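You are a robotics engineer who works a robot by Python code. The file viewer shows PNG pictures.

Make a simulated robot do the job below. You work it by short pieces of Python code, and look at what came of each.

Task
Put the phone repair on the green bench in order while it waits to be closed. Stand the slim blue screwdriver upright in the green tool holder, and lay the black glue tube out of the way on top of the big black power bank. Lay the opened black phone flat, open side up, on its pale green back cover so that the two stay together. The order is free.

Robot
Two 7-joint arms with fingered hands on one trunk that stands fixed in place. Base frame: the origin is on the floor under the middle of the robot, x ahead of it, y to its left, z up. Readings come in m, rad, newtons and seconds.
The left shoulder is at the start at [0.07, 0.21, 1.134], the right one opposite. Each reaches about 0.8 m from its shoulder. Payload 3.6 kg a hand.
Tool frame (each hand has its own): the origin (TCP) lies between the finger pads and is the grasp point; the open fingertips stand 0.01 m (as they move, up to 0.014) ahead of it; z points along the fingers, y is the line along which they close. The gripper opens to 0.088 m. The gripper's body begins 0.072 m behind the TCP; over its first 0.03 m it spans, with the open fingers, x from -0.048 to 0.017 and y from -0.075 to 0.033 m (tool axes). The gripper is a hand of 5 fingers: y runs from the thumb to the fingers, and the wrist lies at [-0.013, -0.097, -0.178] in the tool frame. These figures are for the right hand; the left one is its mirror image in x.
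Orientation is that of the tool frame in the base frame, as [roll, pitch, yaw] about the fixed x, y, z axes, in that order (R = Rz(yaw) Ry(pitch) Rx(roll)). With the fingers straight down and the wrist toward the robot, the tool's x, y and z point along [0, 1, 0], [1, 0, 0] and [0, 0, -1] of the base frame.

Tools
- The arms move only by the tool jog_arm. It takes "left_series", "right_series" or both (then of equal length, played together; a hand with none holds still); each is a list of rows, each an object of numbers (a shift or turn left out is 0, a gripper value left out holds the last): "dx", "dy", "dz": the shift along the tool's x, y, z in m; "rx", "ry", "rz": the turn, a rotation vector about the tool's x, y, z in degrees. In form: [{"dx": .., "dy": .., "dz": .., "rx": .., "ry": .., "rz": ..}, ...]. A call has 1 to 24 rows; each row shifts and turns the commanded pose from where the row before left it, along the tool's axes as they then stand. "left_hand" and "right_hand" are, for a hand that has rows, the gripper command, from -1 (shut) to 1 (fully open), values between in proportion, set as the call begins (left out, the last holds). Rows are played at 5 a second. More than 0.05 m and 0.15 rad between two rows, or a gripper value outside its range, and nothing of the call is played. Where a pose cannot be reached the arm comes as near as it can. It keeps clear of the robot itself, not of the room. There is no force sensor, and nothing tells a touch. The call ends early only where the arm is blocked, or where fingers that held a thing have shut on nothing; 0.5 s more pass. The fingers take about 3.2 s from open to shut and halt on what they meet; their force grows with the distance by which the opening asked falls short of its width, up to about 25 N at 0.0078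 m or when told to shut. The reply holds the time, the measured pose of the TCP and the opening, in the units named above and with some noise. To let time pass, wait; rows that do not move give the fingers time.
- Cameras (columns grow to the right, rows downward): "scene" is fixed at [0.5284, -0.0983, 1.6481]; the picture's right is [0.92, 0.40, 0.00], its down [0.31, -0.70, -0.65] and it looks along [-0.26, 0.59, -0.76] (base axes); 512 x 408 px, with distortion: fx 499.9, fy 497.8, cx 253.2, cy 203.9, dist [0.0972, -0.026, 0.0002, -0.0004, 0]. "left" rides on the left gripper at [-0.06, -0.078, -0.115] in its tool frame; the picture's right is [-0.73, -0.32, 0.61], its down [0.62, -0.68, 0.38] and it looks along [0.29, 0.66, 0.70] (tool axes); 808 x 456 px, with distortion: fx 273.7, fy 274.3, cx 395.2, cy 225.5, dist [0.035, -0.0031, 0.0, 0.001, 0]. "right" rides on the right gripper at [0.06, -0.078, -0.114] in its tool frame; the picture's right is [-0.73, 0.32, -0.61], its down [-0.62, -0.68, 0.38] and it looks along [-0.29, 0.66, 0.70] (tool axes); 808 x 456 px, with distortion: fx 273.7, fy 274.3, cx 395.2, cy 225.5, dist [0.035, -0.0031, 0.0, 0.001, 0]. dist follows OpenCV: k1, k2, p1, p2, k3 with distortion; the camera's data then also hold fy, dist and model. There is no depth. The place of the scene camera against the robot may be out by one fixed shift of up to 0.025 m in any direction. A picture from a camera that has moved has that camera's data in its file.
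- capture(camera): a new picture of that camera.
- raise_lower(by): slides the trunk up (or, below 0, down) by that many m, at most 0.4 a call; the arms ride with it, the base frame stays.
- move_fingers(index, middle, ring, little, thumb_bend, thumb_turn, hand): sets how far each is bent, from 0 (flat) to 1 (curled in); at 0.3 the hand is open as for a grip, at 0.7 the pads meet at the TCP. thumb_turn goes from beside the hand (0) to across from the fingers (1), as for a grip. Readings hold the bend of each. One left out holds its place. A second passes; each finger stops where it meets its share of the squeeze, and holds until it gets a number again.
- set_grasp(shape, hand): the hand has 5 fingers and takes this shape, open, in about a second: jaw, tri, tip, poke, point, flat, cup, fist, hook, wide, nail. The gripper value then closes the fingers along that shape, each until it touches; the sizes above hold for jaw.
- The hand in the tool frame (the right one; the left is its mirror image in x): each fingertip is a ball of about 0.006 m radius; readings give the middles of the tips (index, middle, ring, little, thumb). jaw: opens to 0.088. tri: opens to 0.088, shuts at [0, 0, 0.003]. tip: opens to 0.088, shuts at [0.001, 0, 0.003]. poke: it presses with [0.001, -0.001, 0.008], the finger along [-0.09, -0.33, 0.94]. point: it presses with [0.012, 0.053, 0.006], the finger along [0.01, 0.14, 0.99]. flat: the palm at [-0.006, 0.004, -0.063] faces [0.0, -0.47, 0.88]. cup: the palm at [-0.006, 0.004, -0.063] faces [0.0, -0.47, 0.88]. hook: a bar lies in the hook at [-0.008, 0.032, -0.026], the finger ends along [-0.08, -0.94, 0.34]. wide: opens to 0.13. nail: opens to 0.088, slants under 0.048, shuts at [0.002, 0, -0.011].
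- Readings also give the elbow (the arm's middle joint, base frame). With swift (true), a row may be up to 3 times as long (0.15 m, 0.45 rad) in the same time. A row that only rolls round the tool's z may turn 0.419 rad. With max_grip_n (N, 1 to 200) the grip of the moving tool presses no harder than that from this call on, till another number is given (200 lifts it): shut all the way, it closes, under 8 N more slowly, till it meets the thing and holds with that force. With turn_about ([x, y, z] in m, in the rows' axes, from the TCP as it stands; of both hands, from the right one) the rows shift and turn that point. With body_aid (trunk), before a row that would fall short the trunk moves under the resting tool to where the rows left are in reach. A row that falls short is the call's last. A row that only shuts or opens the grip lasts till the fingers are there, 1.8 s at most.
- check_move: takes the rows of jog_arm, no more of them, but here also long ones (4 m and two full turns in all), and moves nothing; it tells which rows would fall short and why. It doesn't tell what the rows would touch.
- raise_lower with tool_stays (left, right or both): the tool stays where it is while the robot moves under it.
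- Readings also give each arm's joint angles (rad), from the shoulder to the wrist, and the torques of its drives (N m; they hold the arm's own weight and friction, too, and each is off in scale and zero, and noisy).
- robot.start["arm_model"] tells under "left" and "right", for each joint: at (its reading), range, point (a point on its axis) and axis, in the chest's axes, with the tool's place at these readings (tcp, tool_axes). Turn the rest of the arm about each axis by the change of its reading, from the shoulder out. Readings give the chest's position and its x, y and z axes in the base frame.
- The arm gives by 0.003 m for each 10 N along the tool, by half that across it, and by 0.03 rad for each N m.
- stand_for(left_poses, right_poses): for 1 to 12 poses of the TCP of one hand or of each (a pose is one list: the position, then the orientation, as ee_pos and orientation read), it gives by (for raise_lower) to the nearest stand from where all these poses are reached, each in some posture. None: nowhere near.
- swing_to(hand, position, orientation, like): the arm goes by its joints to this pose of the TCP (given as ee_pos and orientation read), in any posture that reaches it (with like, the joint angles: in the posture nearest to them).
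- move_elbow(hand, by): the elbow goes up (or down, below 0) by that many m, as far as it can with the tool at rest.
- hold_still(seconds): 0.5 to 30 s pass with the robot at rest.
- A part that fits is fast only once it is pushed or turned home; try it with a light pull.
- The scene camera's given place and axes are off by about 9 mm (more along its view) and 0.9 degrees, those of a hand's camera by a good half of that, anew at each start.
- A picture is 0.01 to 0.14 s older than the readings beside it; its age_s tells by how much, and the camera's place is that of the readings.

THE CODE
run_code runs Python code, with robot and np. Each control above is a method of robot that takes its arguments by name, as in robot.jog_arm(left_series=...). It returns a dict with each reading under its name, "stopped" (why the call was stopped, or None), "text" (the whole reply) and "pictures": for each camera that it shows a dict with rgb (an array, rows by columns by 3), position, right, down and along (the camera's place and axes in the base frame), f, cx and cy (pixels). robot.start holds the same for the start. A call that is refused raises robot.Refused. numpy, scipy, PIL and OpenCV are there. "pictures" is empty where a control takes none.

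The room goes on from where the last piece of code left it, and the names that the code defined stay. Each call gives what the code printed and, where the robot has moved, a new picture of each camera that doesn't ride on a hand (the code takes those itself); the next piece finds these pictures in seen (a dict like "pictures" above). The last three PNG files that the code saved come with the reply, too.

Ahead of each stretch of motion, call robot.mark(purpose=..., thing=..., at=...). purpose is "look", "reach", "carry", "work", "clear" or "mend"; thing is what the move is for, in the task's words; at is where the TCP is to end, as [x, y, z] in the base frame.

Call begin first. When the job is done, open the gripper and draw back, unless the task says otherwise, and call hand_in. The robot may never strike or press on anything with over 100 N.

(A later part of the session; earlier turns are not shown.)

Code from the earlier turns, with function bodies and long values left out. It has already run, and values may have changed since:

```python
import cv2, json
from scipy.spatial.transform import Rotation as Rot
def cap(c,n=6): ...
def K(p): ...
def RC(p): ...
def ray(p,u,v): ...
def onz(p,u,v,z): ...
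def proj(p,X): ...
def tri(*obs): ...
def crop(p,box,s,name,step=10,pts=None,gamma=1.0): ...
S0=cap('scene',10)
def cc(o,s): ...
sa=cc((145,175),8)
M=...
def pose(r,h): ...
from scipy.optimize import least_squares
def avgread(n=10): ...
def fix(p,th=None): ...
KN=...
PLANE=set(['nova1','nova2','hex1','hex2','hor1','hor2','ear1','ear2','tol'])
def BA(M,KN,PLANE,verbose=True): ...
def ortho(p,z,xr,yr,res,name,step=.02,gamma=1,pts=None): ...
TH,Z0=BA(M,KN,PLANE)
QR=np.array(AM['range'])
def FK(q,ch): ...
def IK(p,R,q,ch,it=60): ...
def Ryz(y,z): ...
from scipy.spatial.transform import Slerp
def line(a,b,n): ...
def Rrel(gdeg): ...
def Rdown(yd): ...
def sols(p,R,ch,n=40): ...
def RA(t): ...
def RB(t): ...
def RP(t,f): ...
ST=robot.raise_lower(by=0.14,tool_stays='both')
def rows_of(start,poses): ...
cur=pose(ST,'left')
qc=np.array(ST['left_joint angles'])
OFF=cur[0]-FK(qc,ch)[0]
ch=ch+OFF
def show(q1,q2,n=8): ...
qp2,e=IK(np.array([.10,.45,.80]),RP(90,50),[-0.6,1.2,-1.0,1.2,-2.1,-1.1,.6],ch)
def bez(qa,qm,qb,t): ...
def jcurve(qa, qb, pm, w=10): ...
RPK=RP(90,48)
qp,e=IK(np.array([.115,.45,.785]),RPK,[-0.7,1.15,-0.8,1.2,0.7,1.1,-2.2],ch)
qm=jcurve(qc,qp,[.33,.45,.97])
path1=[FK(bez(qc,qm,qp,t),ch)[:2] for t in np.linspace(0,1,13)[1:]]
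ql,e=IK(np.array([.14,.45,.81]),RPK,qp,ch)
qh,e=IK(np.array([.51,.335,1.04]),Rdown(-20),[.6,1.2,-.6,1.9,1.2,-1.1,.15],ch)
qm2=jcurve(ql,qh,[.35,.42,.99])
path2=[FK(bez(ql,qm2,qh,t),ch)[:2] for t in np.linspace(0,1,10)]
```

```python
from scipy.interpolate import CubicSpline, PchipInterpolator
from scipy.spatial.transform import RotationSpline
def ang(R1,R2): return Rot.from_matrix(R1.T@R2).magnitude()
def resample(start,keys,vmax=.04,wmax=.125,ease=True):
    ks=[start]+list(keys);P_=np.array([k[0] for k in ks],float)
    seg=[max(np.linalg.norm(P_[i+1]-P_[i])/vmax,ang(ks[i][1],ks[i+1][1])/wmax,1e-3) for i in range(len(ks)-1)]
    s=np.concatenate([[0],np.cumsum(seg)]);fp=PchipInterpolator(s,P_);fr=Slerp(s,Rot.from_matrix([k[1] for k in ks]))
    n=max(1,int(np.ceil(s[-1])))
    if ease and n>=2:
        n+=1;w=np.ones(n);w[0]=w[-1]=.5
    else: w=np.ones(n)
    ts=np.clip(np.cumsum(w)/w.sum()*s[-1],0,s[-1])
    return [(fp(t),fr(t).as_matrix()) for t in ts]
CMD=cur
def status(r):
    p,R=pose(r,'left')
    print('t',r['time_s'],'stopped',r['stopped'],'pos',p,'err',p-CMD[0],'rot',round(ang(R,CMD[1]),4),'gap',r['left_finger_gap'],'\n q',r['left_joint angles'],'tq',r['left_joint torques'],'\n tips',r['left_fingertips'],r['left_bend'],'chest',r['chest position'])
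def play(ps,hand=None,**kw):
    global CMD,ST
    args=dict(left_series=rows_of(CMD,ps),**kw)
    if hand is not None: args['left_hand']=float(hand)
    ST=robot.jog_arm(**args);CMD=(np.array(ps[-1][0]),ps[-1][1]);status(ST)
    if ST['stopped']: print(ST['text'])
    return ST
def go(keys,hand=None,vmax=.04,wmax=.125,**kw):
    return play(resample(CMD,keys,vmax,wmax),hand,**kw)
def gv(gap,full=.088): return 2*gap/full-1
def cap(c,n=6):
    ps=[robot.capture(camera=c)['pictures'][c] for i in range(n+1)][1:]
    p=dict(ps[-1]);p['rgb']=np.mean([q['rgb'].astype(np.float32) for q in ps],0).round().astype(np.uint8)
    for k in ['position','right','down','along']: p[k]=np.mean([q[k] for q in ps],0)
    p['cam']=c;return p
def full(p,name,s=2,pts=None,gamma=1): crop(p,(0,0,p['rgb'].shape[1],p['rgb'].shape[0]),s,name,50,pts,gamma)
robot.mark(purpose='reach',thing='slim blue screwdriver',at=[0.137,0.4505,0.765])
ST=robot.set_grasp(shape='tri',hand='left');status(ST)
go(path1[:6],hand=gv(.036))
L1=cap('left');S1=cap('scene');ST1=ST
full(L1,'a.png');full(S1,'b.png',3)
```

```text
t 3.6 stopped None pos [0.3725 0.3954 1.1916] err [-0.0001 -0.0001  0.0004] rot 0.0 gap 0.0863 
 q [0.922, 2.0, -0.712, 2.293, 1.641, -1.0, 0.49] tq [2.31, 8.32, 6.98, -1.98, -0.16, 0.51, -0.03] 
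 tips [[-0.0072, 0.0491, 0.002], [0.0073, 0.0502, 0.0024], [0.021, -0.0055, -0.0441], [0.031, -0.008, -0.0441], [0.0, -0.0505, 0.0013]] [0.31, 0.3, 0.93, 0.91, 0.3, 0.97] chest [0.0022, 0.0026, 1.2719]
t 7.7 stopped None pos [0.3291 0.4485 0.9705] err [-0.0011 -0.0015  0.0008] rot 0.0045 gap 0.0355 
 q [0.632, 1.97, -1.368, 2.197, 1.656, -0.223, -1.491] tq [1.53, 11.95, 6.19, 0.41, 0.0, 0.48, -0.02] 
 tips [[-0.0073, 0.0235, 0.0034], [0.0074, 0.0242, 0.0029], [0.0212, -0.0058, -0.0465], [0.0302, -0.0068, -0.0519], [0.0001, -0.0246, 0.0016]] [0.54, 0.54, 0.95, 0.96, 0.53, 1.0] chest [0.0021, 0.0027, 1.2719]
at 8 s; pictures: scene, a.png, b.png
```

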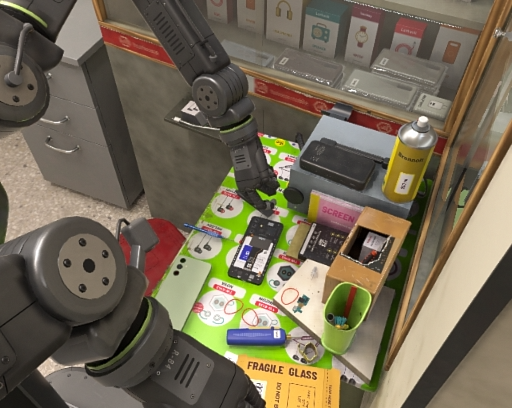

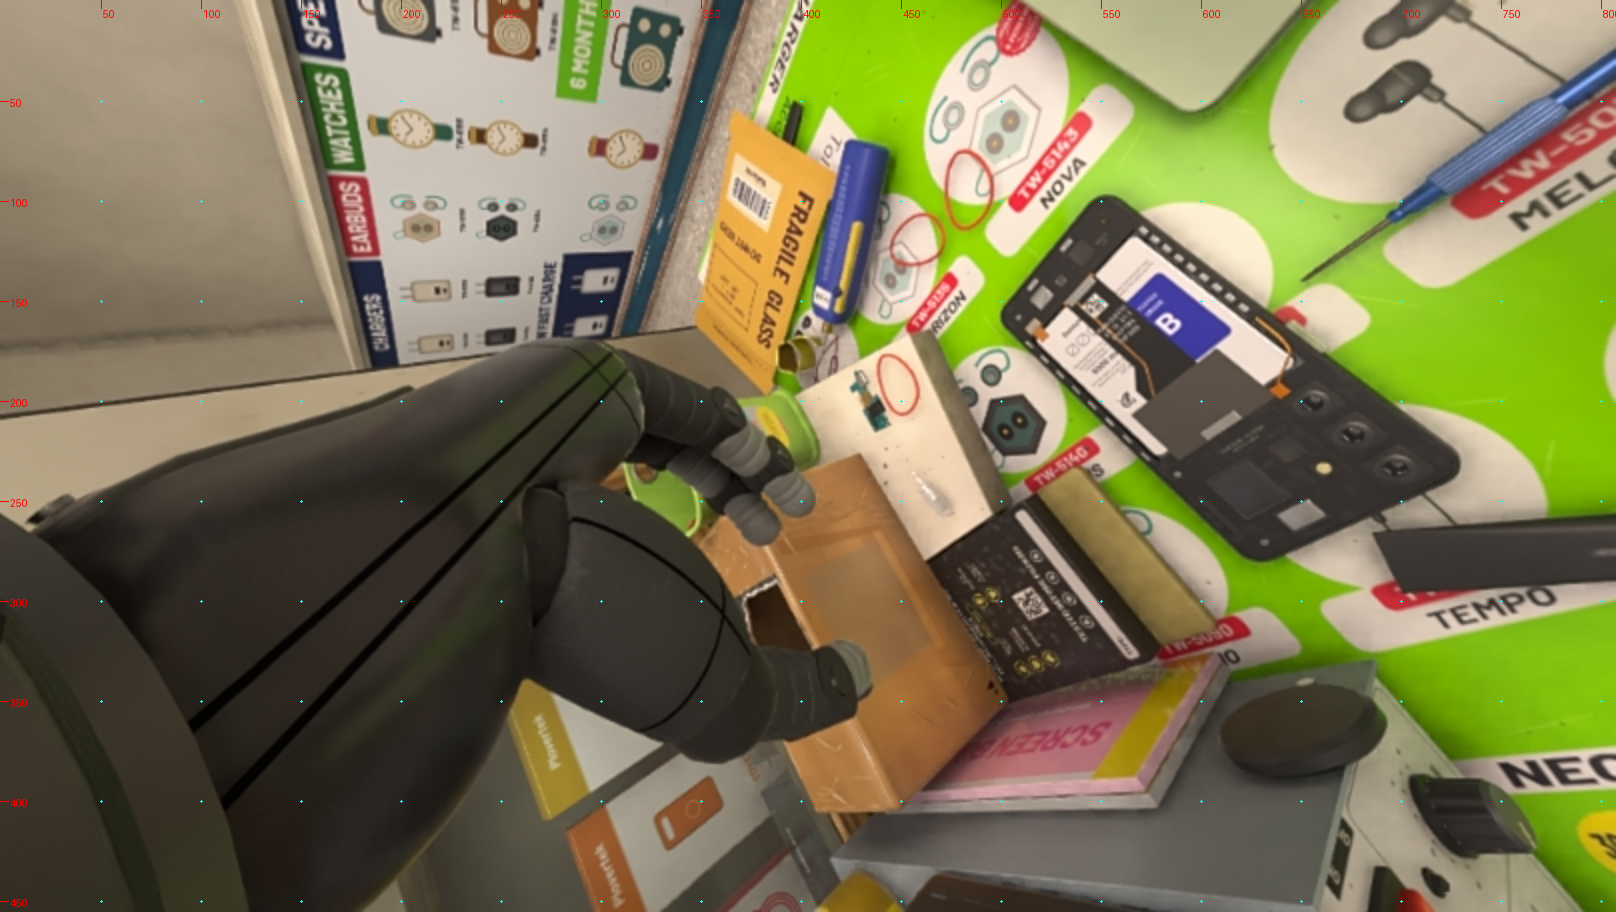

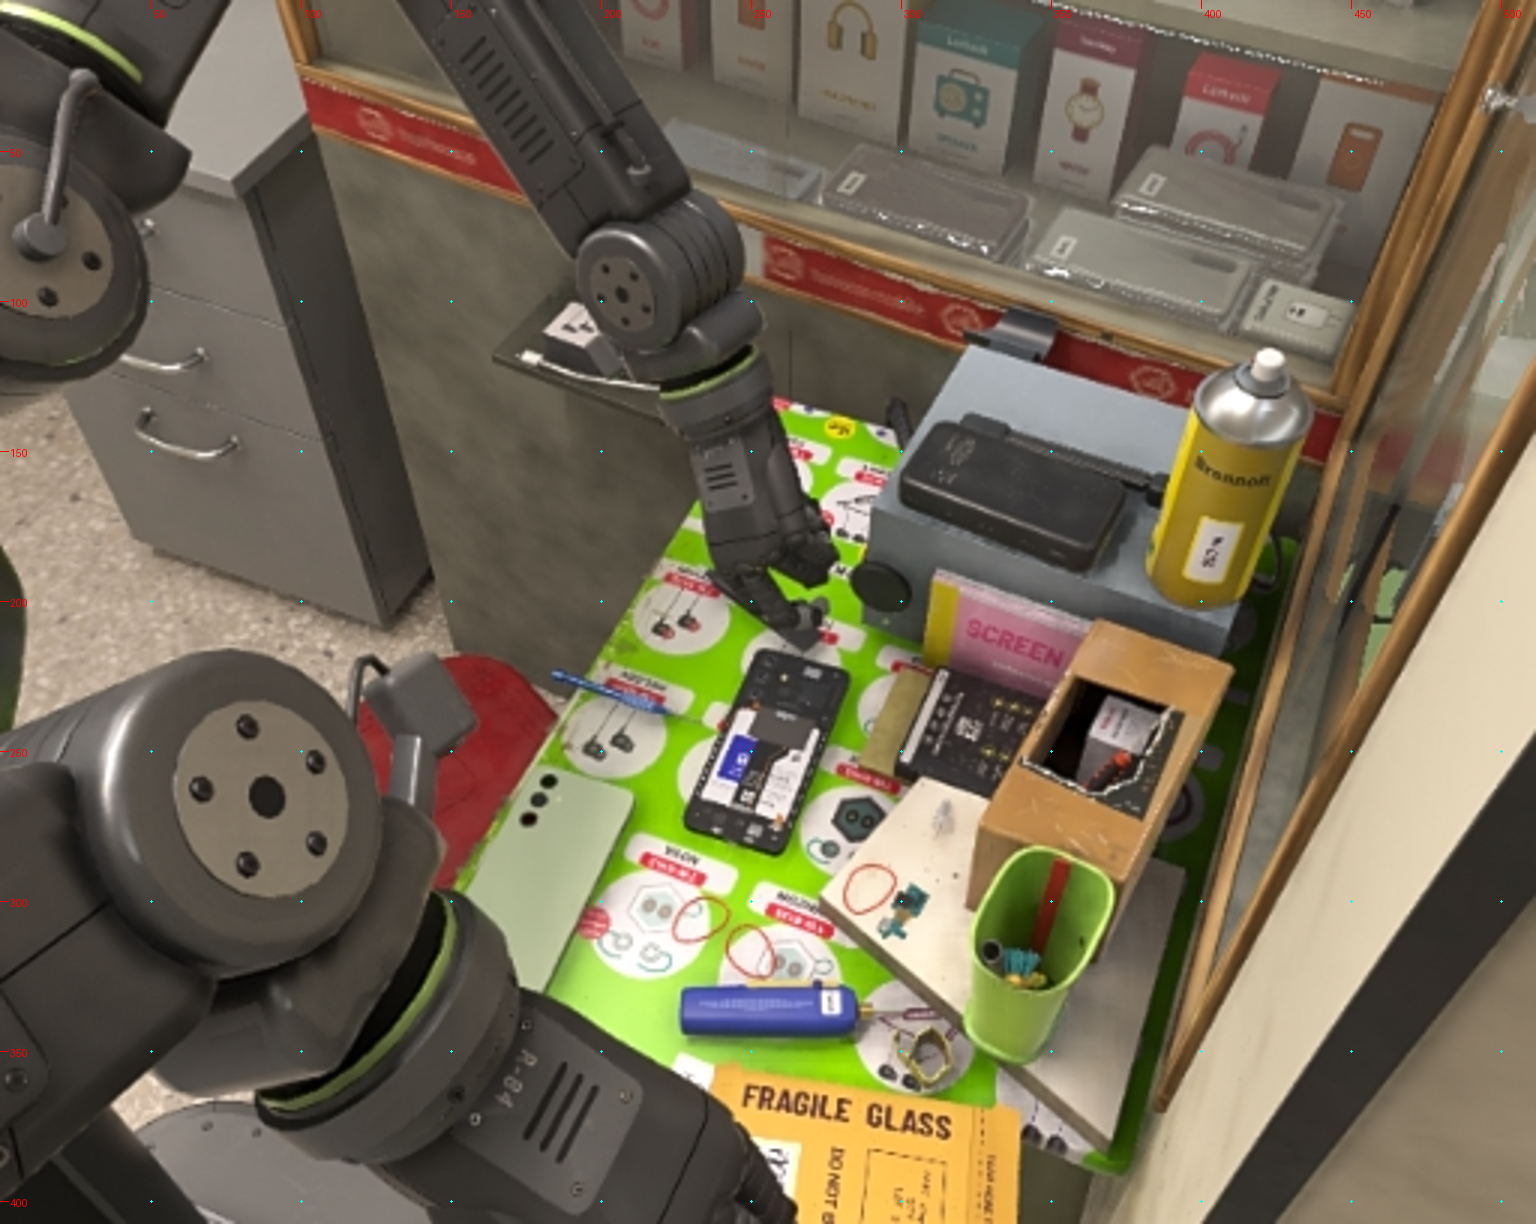

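```python
def match(pref,u,v,z,pnew,half=.014,search=.015,res=.0004):
    X=onz(fix(pref),u,v,z);n=int(half/res);m=int((half+search)/res)
    A=ortho(pref,z,(X[0]-n*res,X[0]+(n+.5)*res),(X[1]-(n+.5)*res,X[1]+n*res),res,None)
    B=ortho(pnew,z,(X[0]-m*res,X[0]+(m+.5)*res),(X[1]-(m+.5)*res,X[1]+m*res),res,None)
    r=cv2.matchTemplate(cv2.GaussianBlur(B.astype(np.float32),(0,0),1.5),cv2.GaussianBlur(A.astype(np.float32),(0,0),1.5),cv2.TM_CCOEFF_NORMED)
    _,sc_,_,(j,i)=cv2.minMaxLoc(r)
    Y=X+[(j-(m-n))*res,-(i-(m-n))*res,0]
    return proj(fix(pnew),Y)[0],sc_,Y-X
for nm,xy in {'mel1':(.187,.404),'mel2':(.203,.417),'meltxt':(.193,.469),'novatxt':(.283,.345),'tempo':(.285,.572),'bud3':(.184,.519),'bud4':(.200,.534),'neck':(.25,.628)}.items():
    M[nm]=[(S0,*proj(fix(S0),[*xy,Z0])[0])];PLANE.add(nm)
ZK={'led':.767,'or1':.767,'or2':.767,'qr':.783}
def addview(pn,names,thr=.8):
    for k in names:
        ref=M[k][-1] if M[k][-1][0]['cam']=='left' else M[k][min(1,len(M[k])-1)]
        uv,s_,d=match(*ref,Z0 if k in PLANE else ZK[k],pn)
        print(k,np.round(uv,1),round(s_,2),d)
        if s_>thr: M[k].append((pn,*uv))
addview(L1,['nova1','nova2','hex1','hex2','hor1','mel1','mel2','meltxt','novatxt','led','or1','or2','qr'])
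h=cc((0,0),2)
M['board'].append((L1,*h(912,336)));M['spot'].append((L1,*h(885,465)))
p1,R1=pose(ST1,'left');t1=p1+np.array(ST1['left_fingertips'])@R1.T
KN+=[(L1,*h(795,498),t1[0],2),(L1,*h(760,526),t1[1],2)]
def MM(): return {k:v for k,v in M.items() if len(v)>1}
TH,Z0=BA(MM(),KN,PLANE)
```

```text
nova1 [504.4  60.1] 0.99 [-0.0012 -0.0012  0.    ]
nova2 [496.8  71.4] 0.98 [-0.0012 -0.0012  0.    ]
hex1 [509.3 210.1] 1.0 [-0.0012 -0.0016  0.    ]
hex2 [502.3 215.5] 0.98 [-0.0012 -0.002   0.    ]
hor1 [449.7 133.4] 0.98 [-0.0012 -0.0016  0.    ]
mel1 [695.5  47.6] 0.78 [0.0144 0.0136 0.    ]
mel2 [692.9  47. ] 0.98 [-0.0012 -0.0008  0.    ]
meltxt [754.4 106.8] 0.63 [ 0.0148 -0.0012  0.    ]
novatxt [525.3  90. ] 0.92 [-0.0016 -0.0008  0.    ]
led [661.5 234. ] 0.83 [-0.0012 -0.0012  0.    ]
or1 [640.  195.1] 0.97 [-0.0012 -0.0012  0.    ]
or2 [520.5 166.3] 0.97 [-0.002  -0.0008  0.    ]
qr [514.1 301.4] 0.97 [-0.0008 -0.002   0.    ]
cost 15.445574095280065 97
[[ 0.0043  0.0086 -0.0013 -0.0148  0.0021  0.008 ]
 [-0.0011 -0.007   0.0056 -0.0027  0.0051  0.0051]
 [ 0.0056 -0.0014 -0.0013  0.0057 -0.0005  0.0042]]
[[0.003  0.0033 0.0029 0.0038 0.0032 0.0036]
 [0.0008 0.0008 0.0017 0.0024 0.0027 0.003 ]
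 [0.0011 0.0011 0.0018 0.0043 0.0038 0.0024]]
z 0.7593944275188569 0.0016164784280581772
nova1 [0.2755 0.307  0.7594] [0.0011 0.001  0.0016]
nova2 [0.2868 0.3073 0.7594] [0.0011 0.001  0.0016]
hex1 [0.3736 0.4234 0.7594] [0.001  0.0007 0.0017]
hex2 [0.3848 0.4233 0.7594] [0.001  0.0007 0.0017]
hor1 [0.3692 0.3034 0.7594] [0.001  0.0009 0.0016]
hor2 [0.3805 0.3032 0.7594] [0.0011 0.001  0.0017]
ear1 [0.4576 0.263  0.7594] [0.0012 0.001  0.0017]
ear2 [0.4726 0.2626 0.7593] [0.0012 0.001  0.0017]
tol [0.337  0.1927 0.7595] [0.0012 0.0011 0.0017]
led [0.2864 0.5112 0.766 ] [0.001  0.0009 0.0025]
or1 [0.2775 0.4793 0.7658] [0.001  0.0008 0.0024]
or2 [0.3296 0.3974 0.7656] [0.001  0.0008 0.0019]
board [0.3794 0.3475 0.7799] [0.001  0.0008 0.0018]
tube [0.5003 0.2617 0.9537] [0.0011 0.0009 0.0015]
e1 [0.4645 0.2113 0.7711] [0.0012 0.0011 0.0022]
e2 [0.5065 0.2219 0.7706] [0.0013 0.0011 0.0023]
e3 [0.5224 0.1565 0.769 ] [0.0015 0.0013 0.0027]
e4 [0.4805 0.1462 0.7688] [0.0014 0.0012 0.0025]
box1 [0.4683 0.3718 0.8875] [0.0011 0.0009 0.0022]
box2 [0.4883 0.5501 0.8879] [0.0014 0.0017 0.0028]
box3 [0.5776 0.5471 0.8843] [0.0016 0.0017 0.0027]
boxw [0.5522 0.4118 0.8863] [0.0013 0.0011 0.0022]
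qr [0.4272 0.5082 0.7832] [0.0012 0.0007 0.002 ]
spot [0.4549 0.3933 0.7834] [0.0011 0.0007 0.0019]
pb1 [0.3633 0.6054 0.9166] [0.0012 0.0027 0.0035]
pb2 [0.3668 0.6283 0.9235] [0.0013 0.0029 0.0035]
brush [0.5167 0.2516 0.9537] [0.0012 0.0009 0.0015]
mel2 [0.2013 0.4166 0.7594] [0.0011 0.001  0.0017]
novatxt [0.2812 0.3446 0.7593] [0.0011 0.001  0.0017]
[[-0.1288 -0.7728  0.395  -0.478   0.4184 -0.1782 -0.3488  0.2728  0.5308 -0.3102  0.2977 -0.3006]
 [-0.6478 -0.3958  0.0523 -1.0875  0.2367 -0.0176  0.395  -0.6314 -0.2334 -0.2665  0.1945  0.034 ]]
at 8 s; pictures: none, as the robot has not moved
```

```python
Sf=fix(S0);L1f=fix(L1)
print('tip',onz(L1f,*h(1303,281),Z0+.004),'cone',tri((L1f,*h(1392,220)),(Sf,*sa(628,500))),'shaft',onz(L1f,*h(1600,80),Z0+.005),'end',onz(Sf,*sa(310,397),Z0+.005))
ch=np.array(ST['chest position'])+OFF;qc=np.array(ST['left_joint angles'])
RPK=RP(90,48)
qp,e=IK(np.array([.115,.45,.81]),RP(86,46),[-0.6,1.25,-1.0,1.3,0.9,1.1,-2.3],ch);print(qp,e)
qm=jcurve(qc,qp,[.25,.45,.89])
path1b=[FK(bez(qc,qm,qp,t),ch)[:2] for t in np.linspace(0,1,7)[1:]]+[(np.array([.103,.45,.785]),RP(89,48)),(np.array([.106,.4495,.766]),RPK)]
for p,R in path1b: print(np.round(p,3),np.round(R[:,2],2),np.round(R[:,1],2))
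print(robot.check_move(left_series=rows_of(CMD,path1b+[([.137,.45,.765],RPK)]+path2+[([.51,.335,.9],Rdown(-20))]))['text'])
print(robot.check_move(left_series=rows_of(CMD,resample(CMD,path1b,.03,.1)))['text'])
```

```text
tip [0.2487 0.4498 0.7634] cone (array([0.2227, 0.4502, 0.7643]), [np.float64(0.00011499068217680197), np.float64(0.00011499068217682338)]) shaft [0.1789 0.4511 0.7644] end [0.1273 0.4476 0.7644]
[-0.7869  1.2872 -1.0002  1.4309  1.0417  1.2407 -2.4299] 9.56012677924757e-07
[0.294 0.454 0.943] [ 0.58  0.4  -0.71] [ 0.1  -0.9  -0.43]
[0.27  0.454 0.917] [ 0.69  0.34 -0.64] [-0.03 -0.87 -0.49]
[0.25 0.45 0.89] [ 0.81  0.23 -0.54] [-0.13 -0.83 -0.54]
[0.225 0.445 0.86 ] [ 0.91  0.11 -0.41] [-0.17 -0.79 -0.59]
[0.185 0.444 0.831] [ 0.97  0.04 -0.24] [-0.12 -0.76 -0.64]
[0.115 0.45  0.81 ] [ 1.    0.05 -0.05] [-0.   -0.69 -0.72]
[0.103 0.45  0.785] [ 1.    0.01 -0.01] [ 0.   -0.67 -0.74]
[0.106 0.45  0.766] [ 1.  0. -0.] [ 0.   -0.67 -0.74]
every row is in reach
left fingertips at the last pose, as now bent (base frame): [[0.527, 0.32, 0.899], [0.533, 0.332, 0.899], [0.51, 0.356, 0.948], [0.512, 0.364, 0.954], [0.485, 0.343, 0.9]]
every row is in reach
left fingertips at the last pose, as now bent (base frame): [[0.108, 0.44, 0.746], [0.108, 0.429, 0.754], [0.058, 0.438, 0.786], [0.052, 0.432, 0.793], [0.107, 0.466, 0.786]]
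at 8 s; pictures: scene
```

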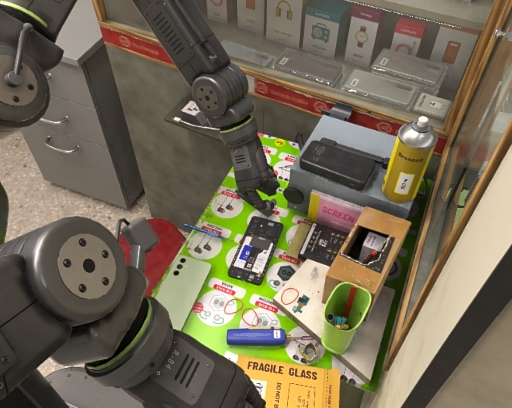

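```python
go(path1b,vmax=.03,wmax=.1)
L2=cap('left');S2=cap('scene');ST2=ST
def tipsw(r): p,R=pose(r,'left');return p+np.array(r['left_fingertips'])@R.T
full(L2,'a.png',pts=proj(fix(L2),list(tipsw(ST))+[[.1273,.449,.7644],[.2487,.4498,.7634]]));crop(S2,(100,150,260,280),8,'b.png',pts=proj(fix(S2),tipsw(ST)),gamma=.7)
```

```text
t 11.4 stopped None pos [0.1054 0.4497 0.7672] err [-0.0006  0.0002  0.0012] rot 0.0022 gap 0.0358 
 q [-0.353, 1.133, -1.532, 1.136, 1.133, 1.395, -2.443] tq [-4.34, 13.94, -0.83, -0.36, 0.0, 0.8, -0.16] 
 tips [[-0.0065, 0.0241, 0.0028], [0.0074, 0.0242, 0.0029], [0.0212, -0.0058, -0.0465], [0.0302, -0.0068, -0.0519], [0.0001, -0.0246, 0.0016]] [0.54, 0.54, 0.95, 0.96, 0.53, 1.0] chest [0.0011, 0.0018, 1.2733]
at 11 s; pictures: scene, a.png, b.png
```

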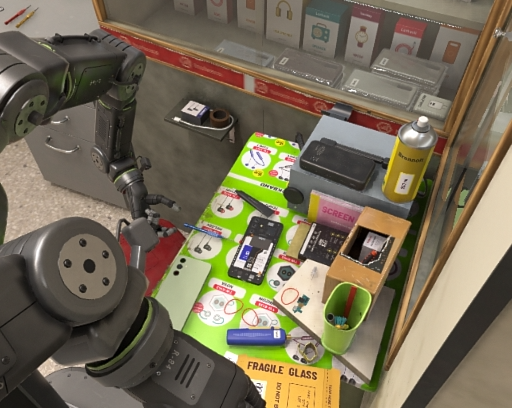

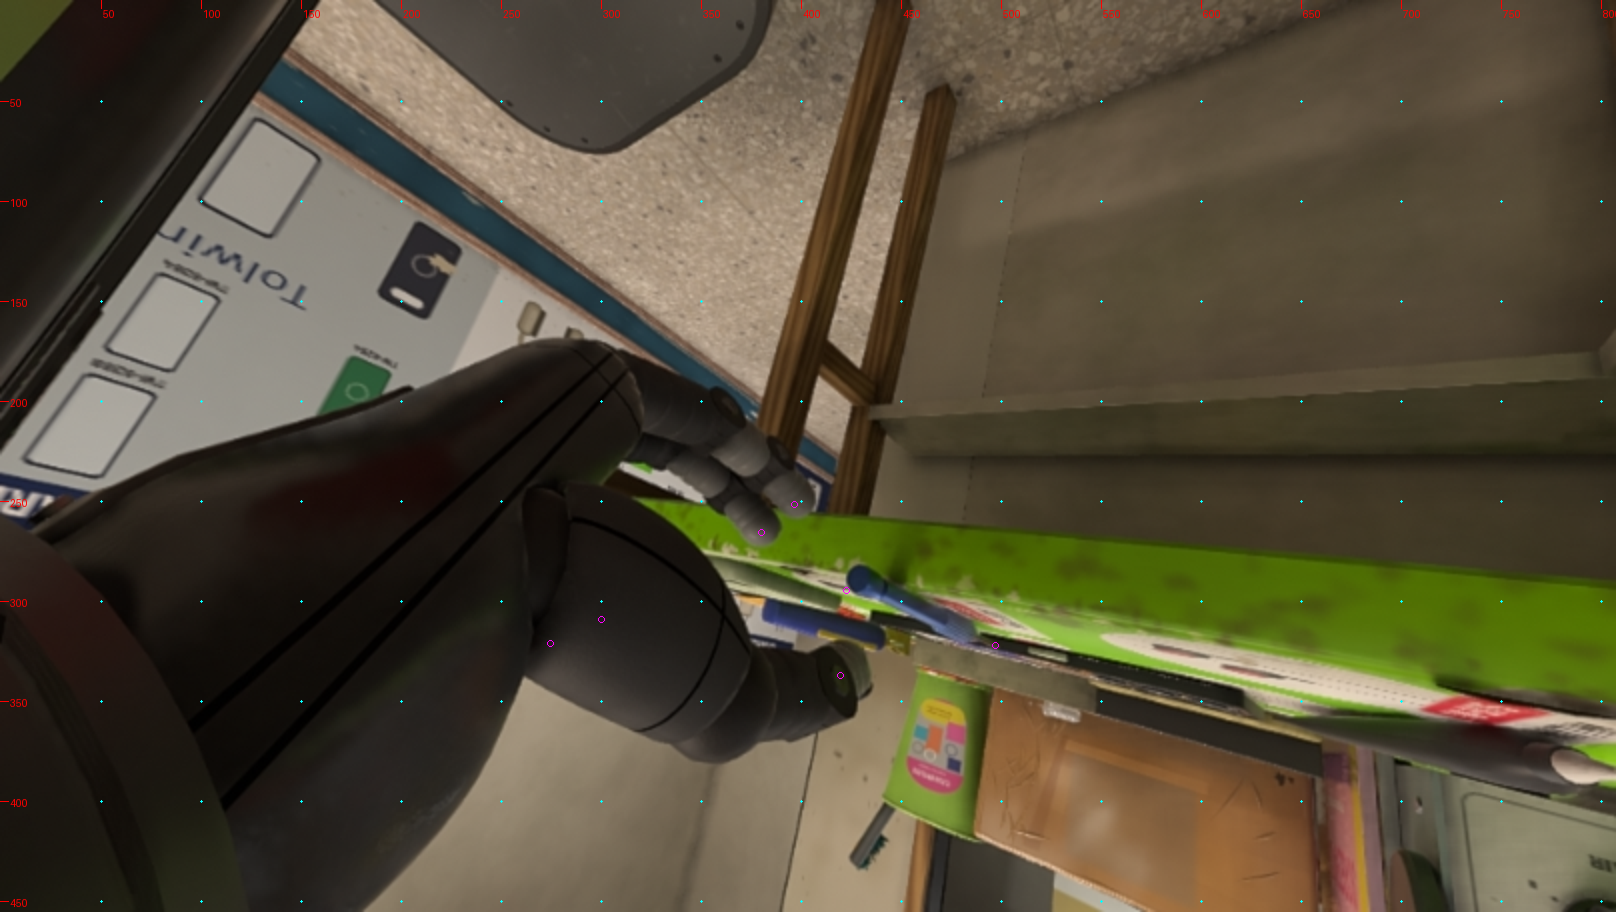

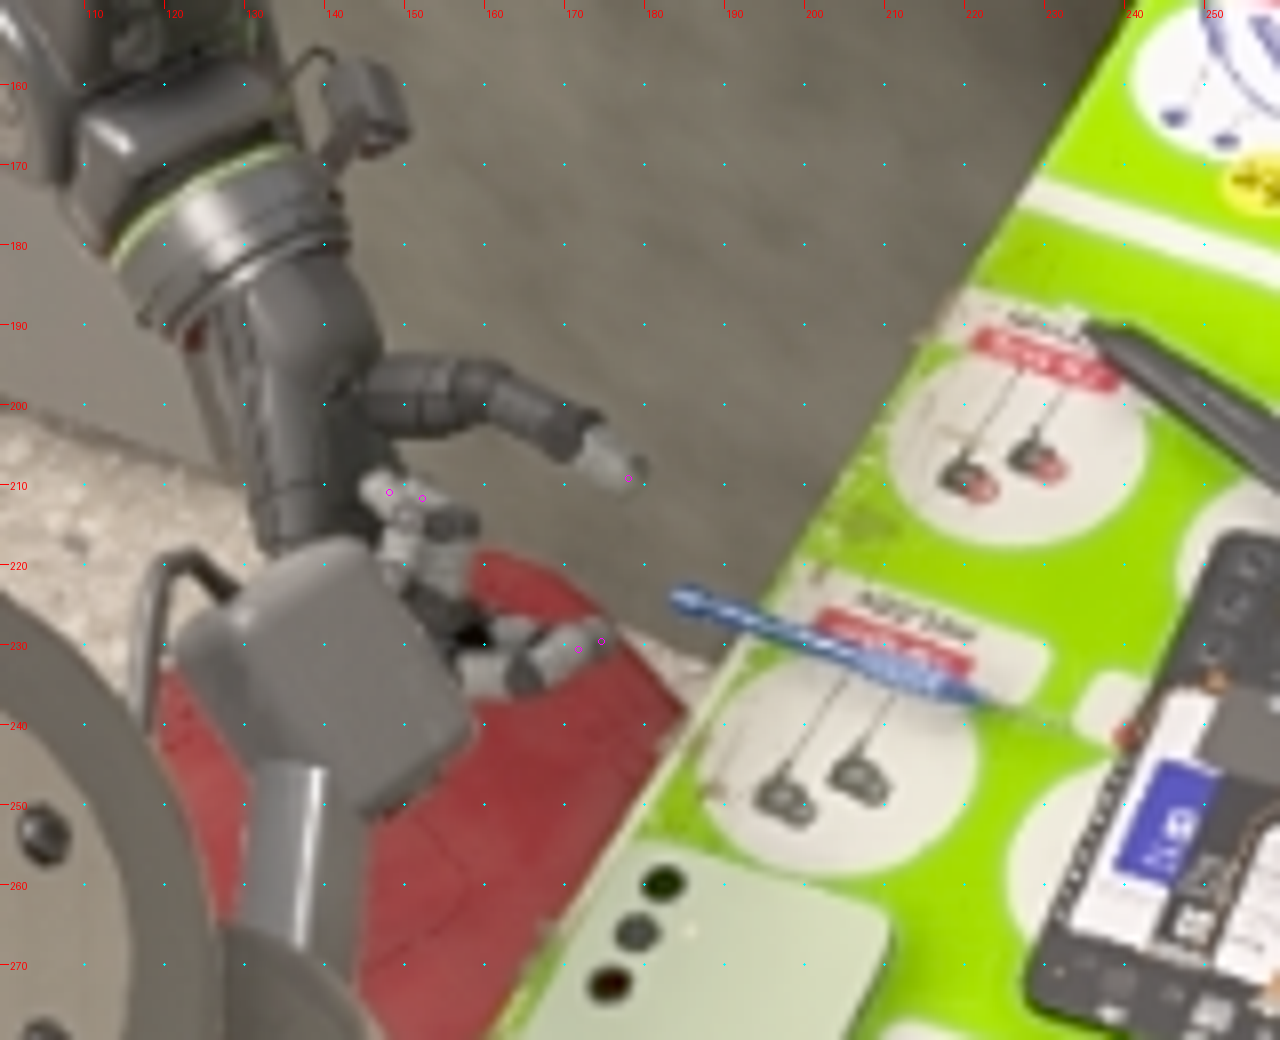

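```python
crop(L2,(360,220,540,370),8,'a.png',gamma=.6)
crop(S2,(160,195,250,255),16,'b.png',gamma=.8)
crop(L2,(600,300,808,456),7,'c.png',gamma=.6)
```

```text
at 11 s; pictures: a.png, b.png, c.png
```

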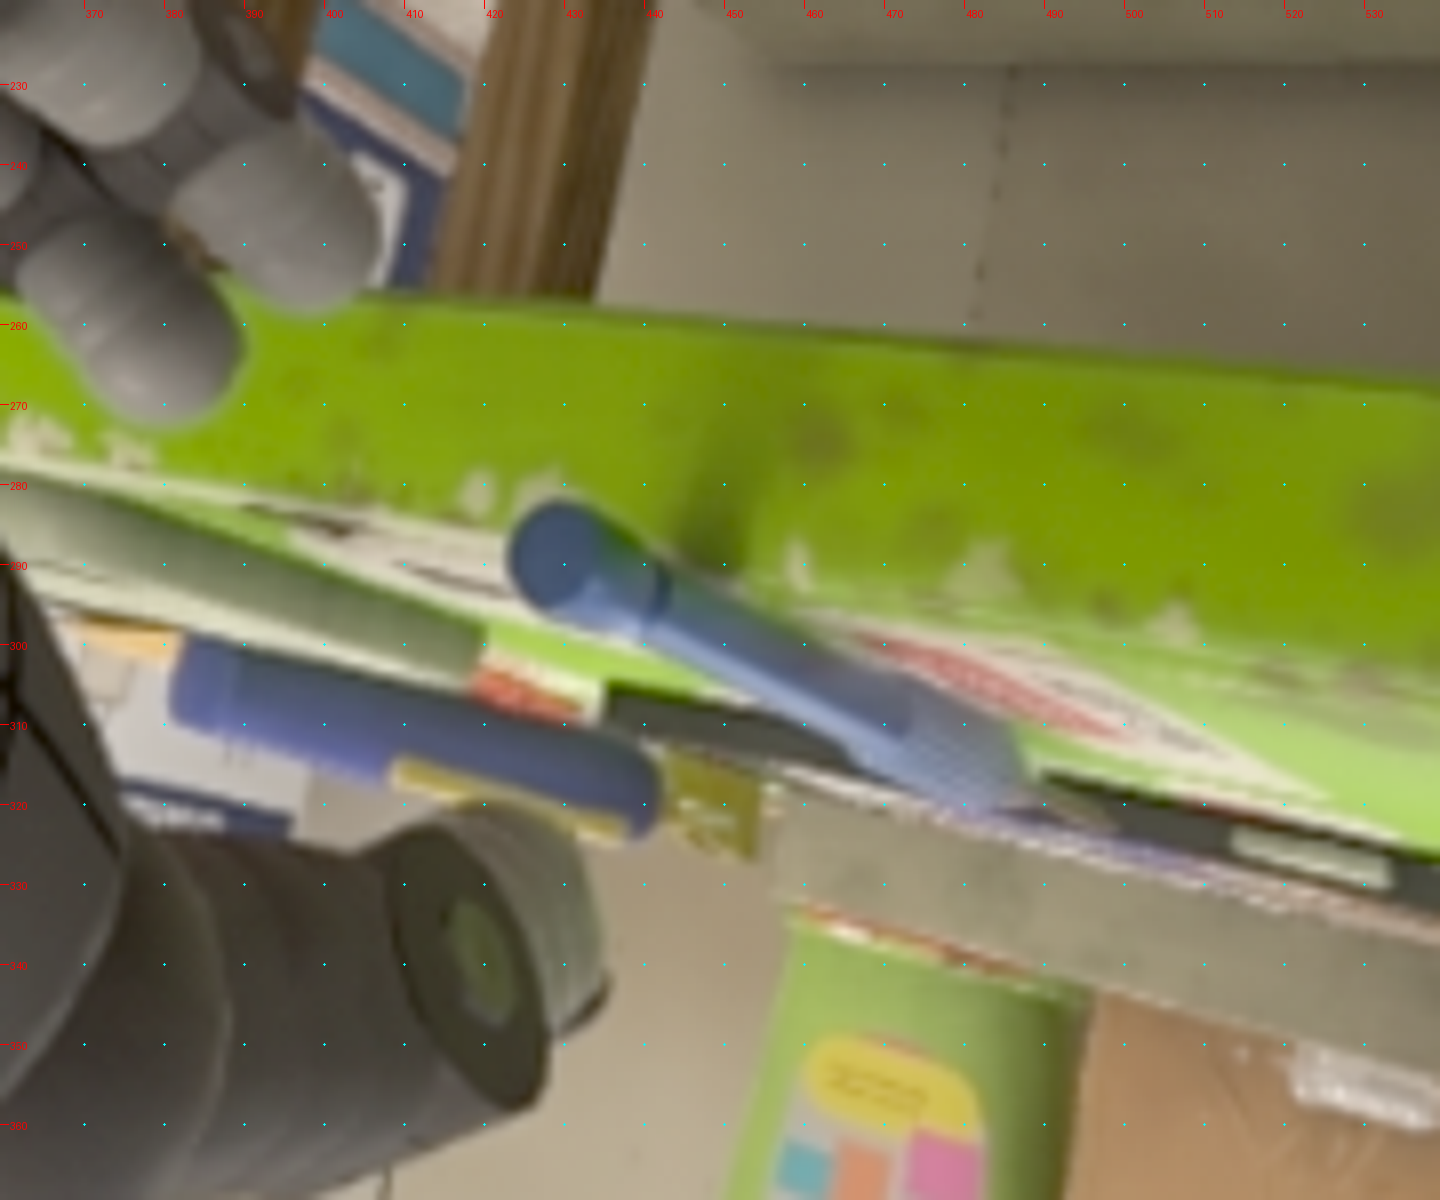

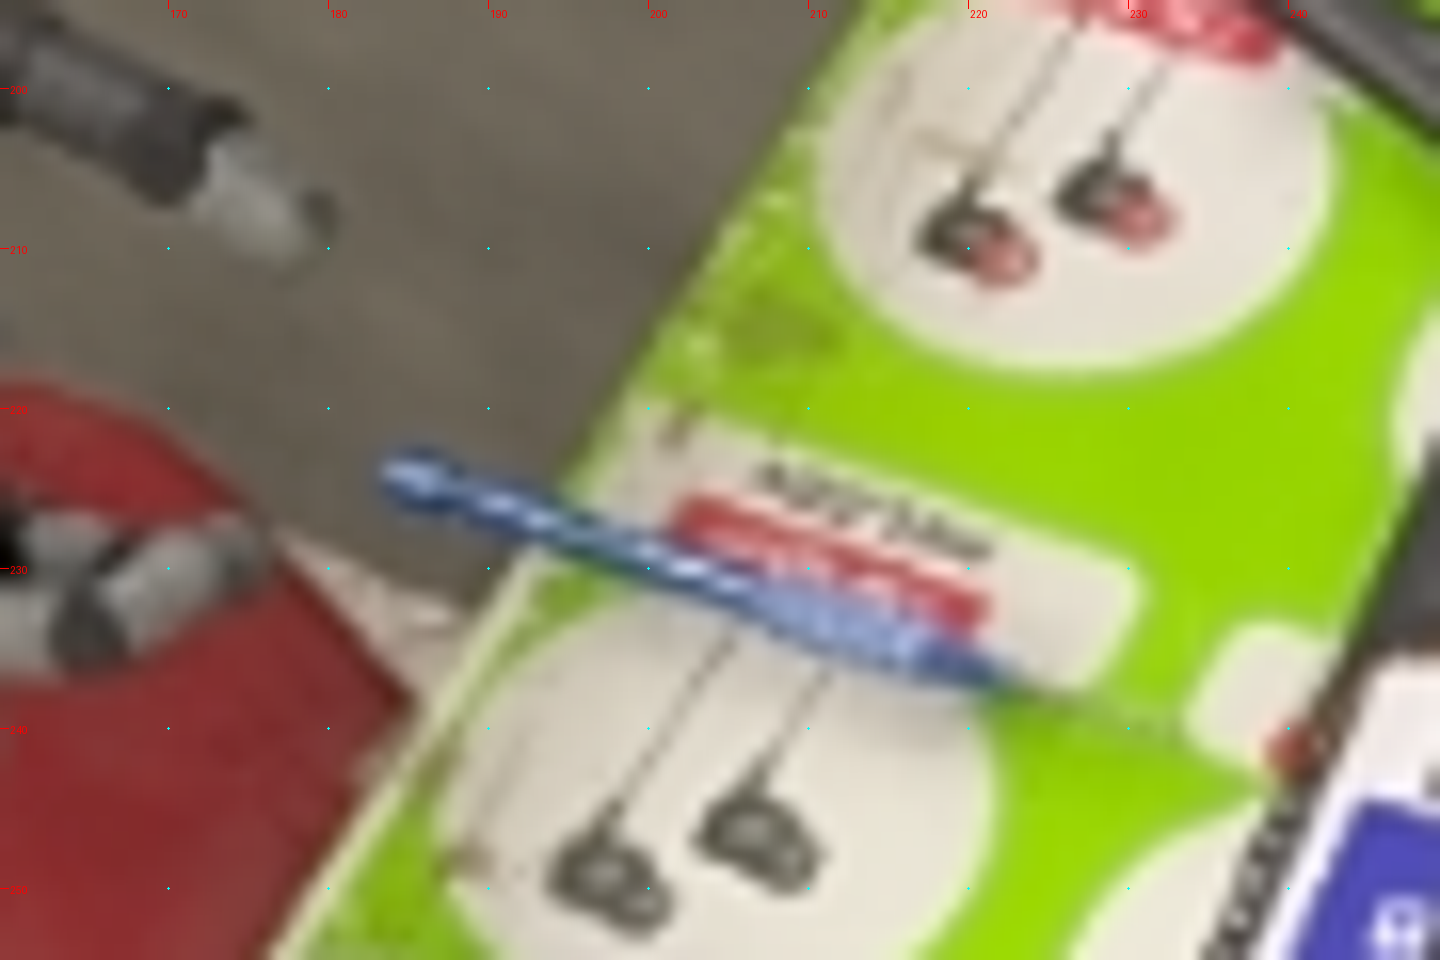

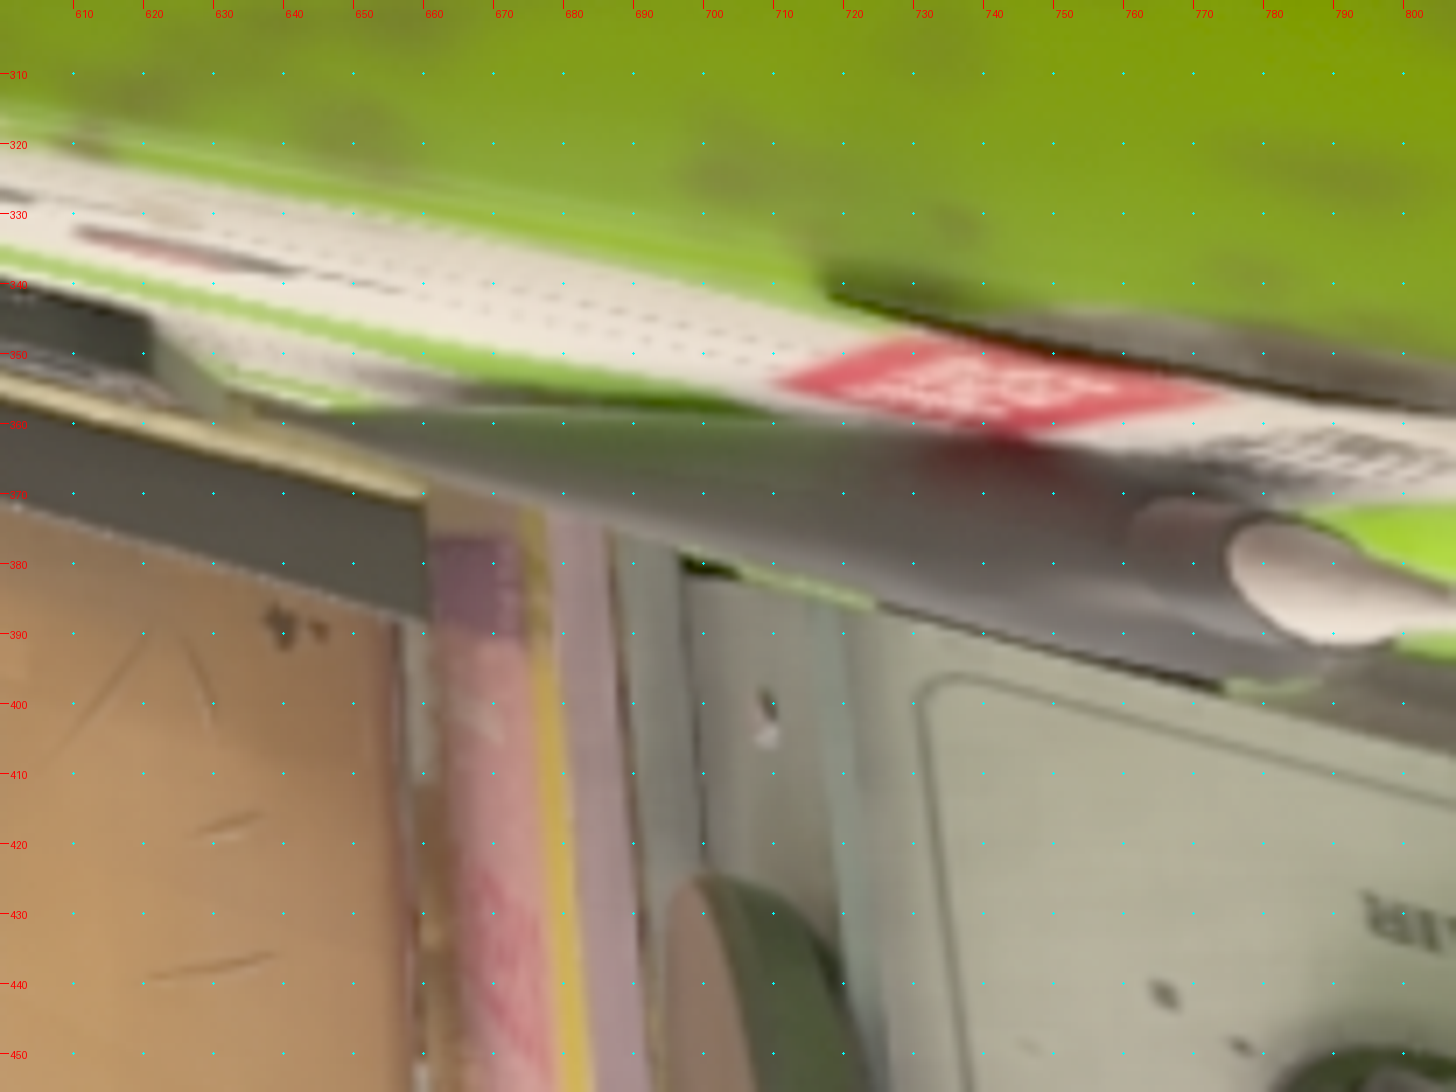

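```python
g=cc((360,220),8);s5=cc((160,195),16);g2=cc((600,300),7)
M['cap']=[(S0,*s5(420,481)),(L2,*g(585,570))]
M['sdtip']=[(L1,*h(1303,281)),(L2,*g(1118,830))]
M['mel2'].append((L2,*g(455,583)));M['mel1'].append((L2,*g(305,521)))
M['tube'].append((L2,*h(857,862)))
t2=tipsw(ST2)
KN+=[(L2,*g(305,235),t2[0],1.5),(L2,*g(165,350),t2[1],1.5),(S2,*s5(280,218),t2[4],1),(S2,*s5(195,565),t2[1],1)]
TH,Z0=BA(MM(),KN,PLANE,False);print(TH.reshape(3,6),Z0)
def T(k): return tri(*[(fix(p),u,v) for p,u,v in M[k]])
for k in ['cap','sdtip','mel1','mel2','tube','led','or1','or2']: print(k,T(k)[0],np.round(T(k)[1],4))
for p,u,v,X,s in KN[-4:]: print(proj(fix(p),X)[0]-[u,v])
print('edge',onz(fix(S0),*s5(600,420),Z0-.002),onz(fix(S0),*s5(400,735),Z0-.002))
print('mid tip',tri((fix(L2),*g(165,350)),(fix(S2),*s5(195,565))),t2[1])
```

```text
[[ 0.0016  0.0062 -0.0055 -0.0192  0.0054  0.0095]
 [-0.0011 -0.0056  0.0058  0.0025  0.007   0.0054]
 [ 0.0051 -0.0019 -0.001   0.0025  0.0041  0.0021]] 0.7553184455825118
cap [0.1334 0.4501 0.7602] [0.0014 0.0014]
sdtip [0.2485 0.4511 0.7638] [0.0006 0.0006]
mel1 [0.1812 0.3955 0.7566] [0.0082 0.0082]
mel2 [0.1978 0.4105 0.7569] [0.0063 0.007  0.013 ]
tube [0.5021 0.2613 0.9507] [0.     0.0014 0.0005 0.0018]
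led [0.2874 0.512  0.761 ] [0.0006 0.0003 0.0006]
or1 [0.2783 0.4799 0.7606] [0.0004 0.0001 0.0003]
or2 [0.3306 0.3969 0.7621] [0.0003 0.0003 0.0003]
[-1.3228  1.9446]
[-0.7293  1.5484]
[0.8772 0.1581]
[ 0.0396 -0.1998]
edge [0.1479 0.4723 0.7533] [0.1477 0.4135 0.7533]
mid tip (array([0.1081, 0.4282, 0.7532]), [np.float64(0.00016398006386266978), np.float64(0.000163980063862571)]) [0.1082 0.428  0.7542]
at 11 s; pictures: none, as the robot has not moved
```

```python
M['mel1'].pop();M['mel2'].pop()
M['redm']=[(S0,*s5(828,568)),(L2,*g(985,688))];PLANE.add('redm')
M['redn']=[(S0,*sa(685,160)),(L2,*g2(1000,390))];PLANE.add('redn')
TH,Z0=BA(MM(),KN,PLANE,False);print(TH.reshape(3,6),Z0)
for k in ['cap','sdtip','mel2','redm','redn','tube','led','or1','or2']: print(k,T(k)[0],np.round(T(k)[1],4))
for p,u,v,X,s in KN[-4:]: print(proj(fix(p),X)[0]-[u,v])
print('edge',onz(fix(S0),*s5(600,420),Z0-.002),onz(fix(S0),*s5(400,735),Z0-.002))
print('mid tip',tri((fix(L2),*g(165,350)),(fix(S2),*s5(195,565))),t2[1])
print('end',tri((fix(L2),*g(555,555)),(fix(S2),*s5(385,470))))
print(L2['position'],fix(L2)['position'])
crop(S0,(160,195,250,255),16,'b.png',gamma=.8)
crop(L2,(360,220,540,370),8,'a.png',gamma=.6,pts=proj(fix(L2),[onz(fix(S0),*s5(*q),Z0) for q in [(605,880),(755,840),(462,860),(675,430)]]+[onz(fix(S0),*s5(*q),Z0+.0045) for q in [(385,470),(460,492),(760,595),(1020,685)]]))
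```

```text
[[ 0.0035  0.0088 -0.0011 -0.0154  0.0038  0.0087]
 [-0.0014 -0.0055  0.007   0.0009  0.0066  0.0055]
 [ 0.0054 -0.0014 -0.0007  0.0047  0.0002  0.0047]] 0.7581561106780685
cap [0.133  0.4509 0.7608] [0.0004 0.0004]
sdtip [0.2496 0.4505 0.764 ] [0.0002 0.0002]
mel2 [0.2022 0.4169 0.7579] [0. 0.]
redm [0.19   0.4595 0.7584] [0.0009 0.0009]
redn [0.1847 0.5713 0.7578] [0.0004 0.0004]
tube [0.5015 0.2622 0.9513] [0.0003 0.001  0.0002 0.0007]
led [0.2876 0.5114 0.7649] [0.0005 0.0002 0.0003]
or1 [0.2786 0.4796 0.7643] [0.0003 0.0002 0.0002]
or2 [0.3306 0.3976 0.765 ] [0.0003 0.0002 0.0003]
[-0.7056  1.5406]
[-0.2357  1.234 ]
[0.5125 0.855 ]
[-0.3774  0.5804]
edge [0.1487 0.4727 0.7562] [0.1487 0.4141 0.7562]
mid tip (array([0.1076, 0.4295, 0.7537]), [np.float64(0.0006591368755984641), np.float64(0.0006591368755984807)]) [0.1082 0.428  0.7542]
end (array([0.1277, 0.4512, 0.7606]), [np.float64(0.000788533190542153), np.float64(0.0007885331905422194)])
[-0.01    0.5464  0.7853] [-0.0081  0.5408  0.7785]
at 11 s; pictures: b.png, a.png
```

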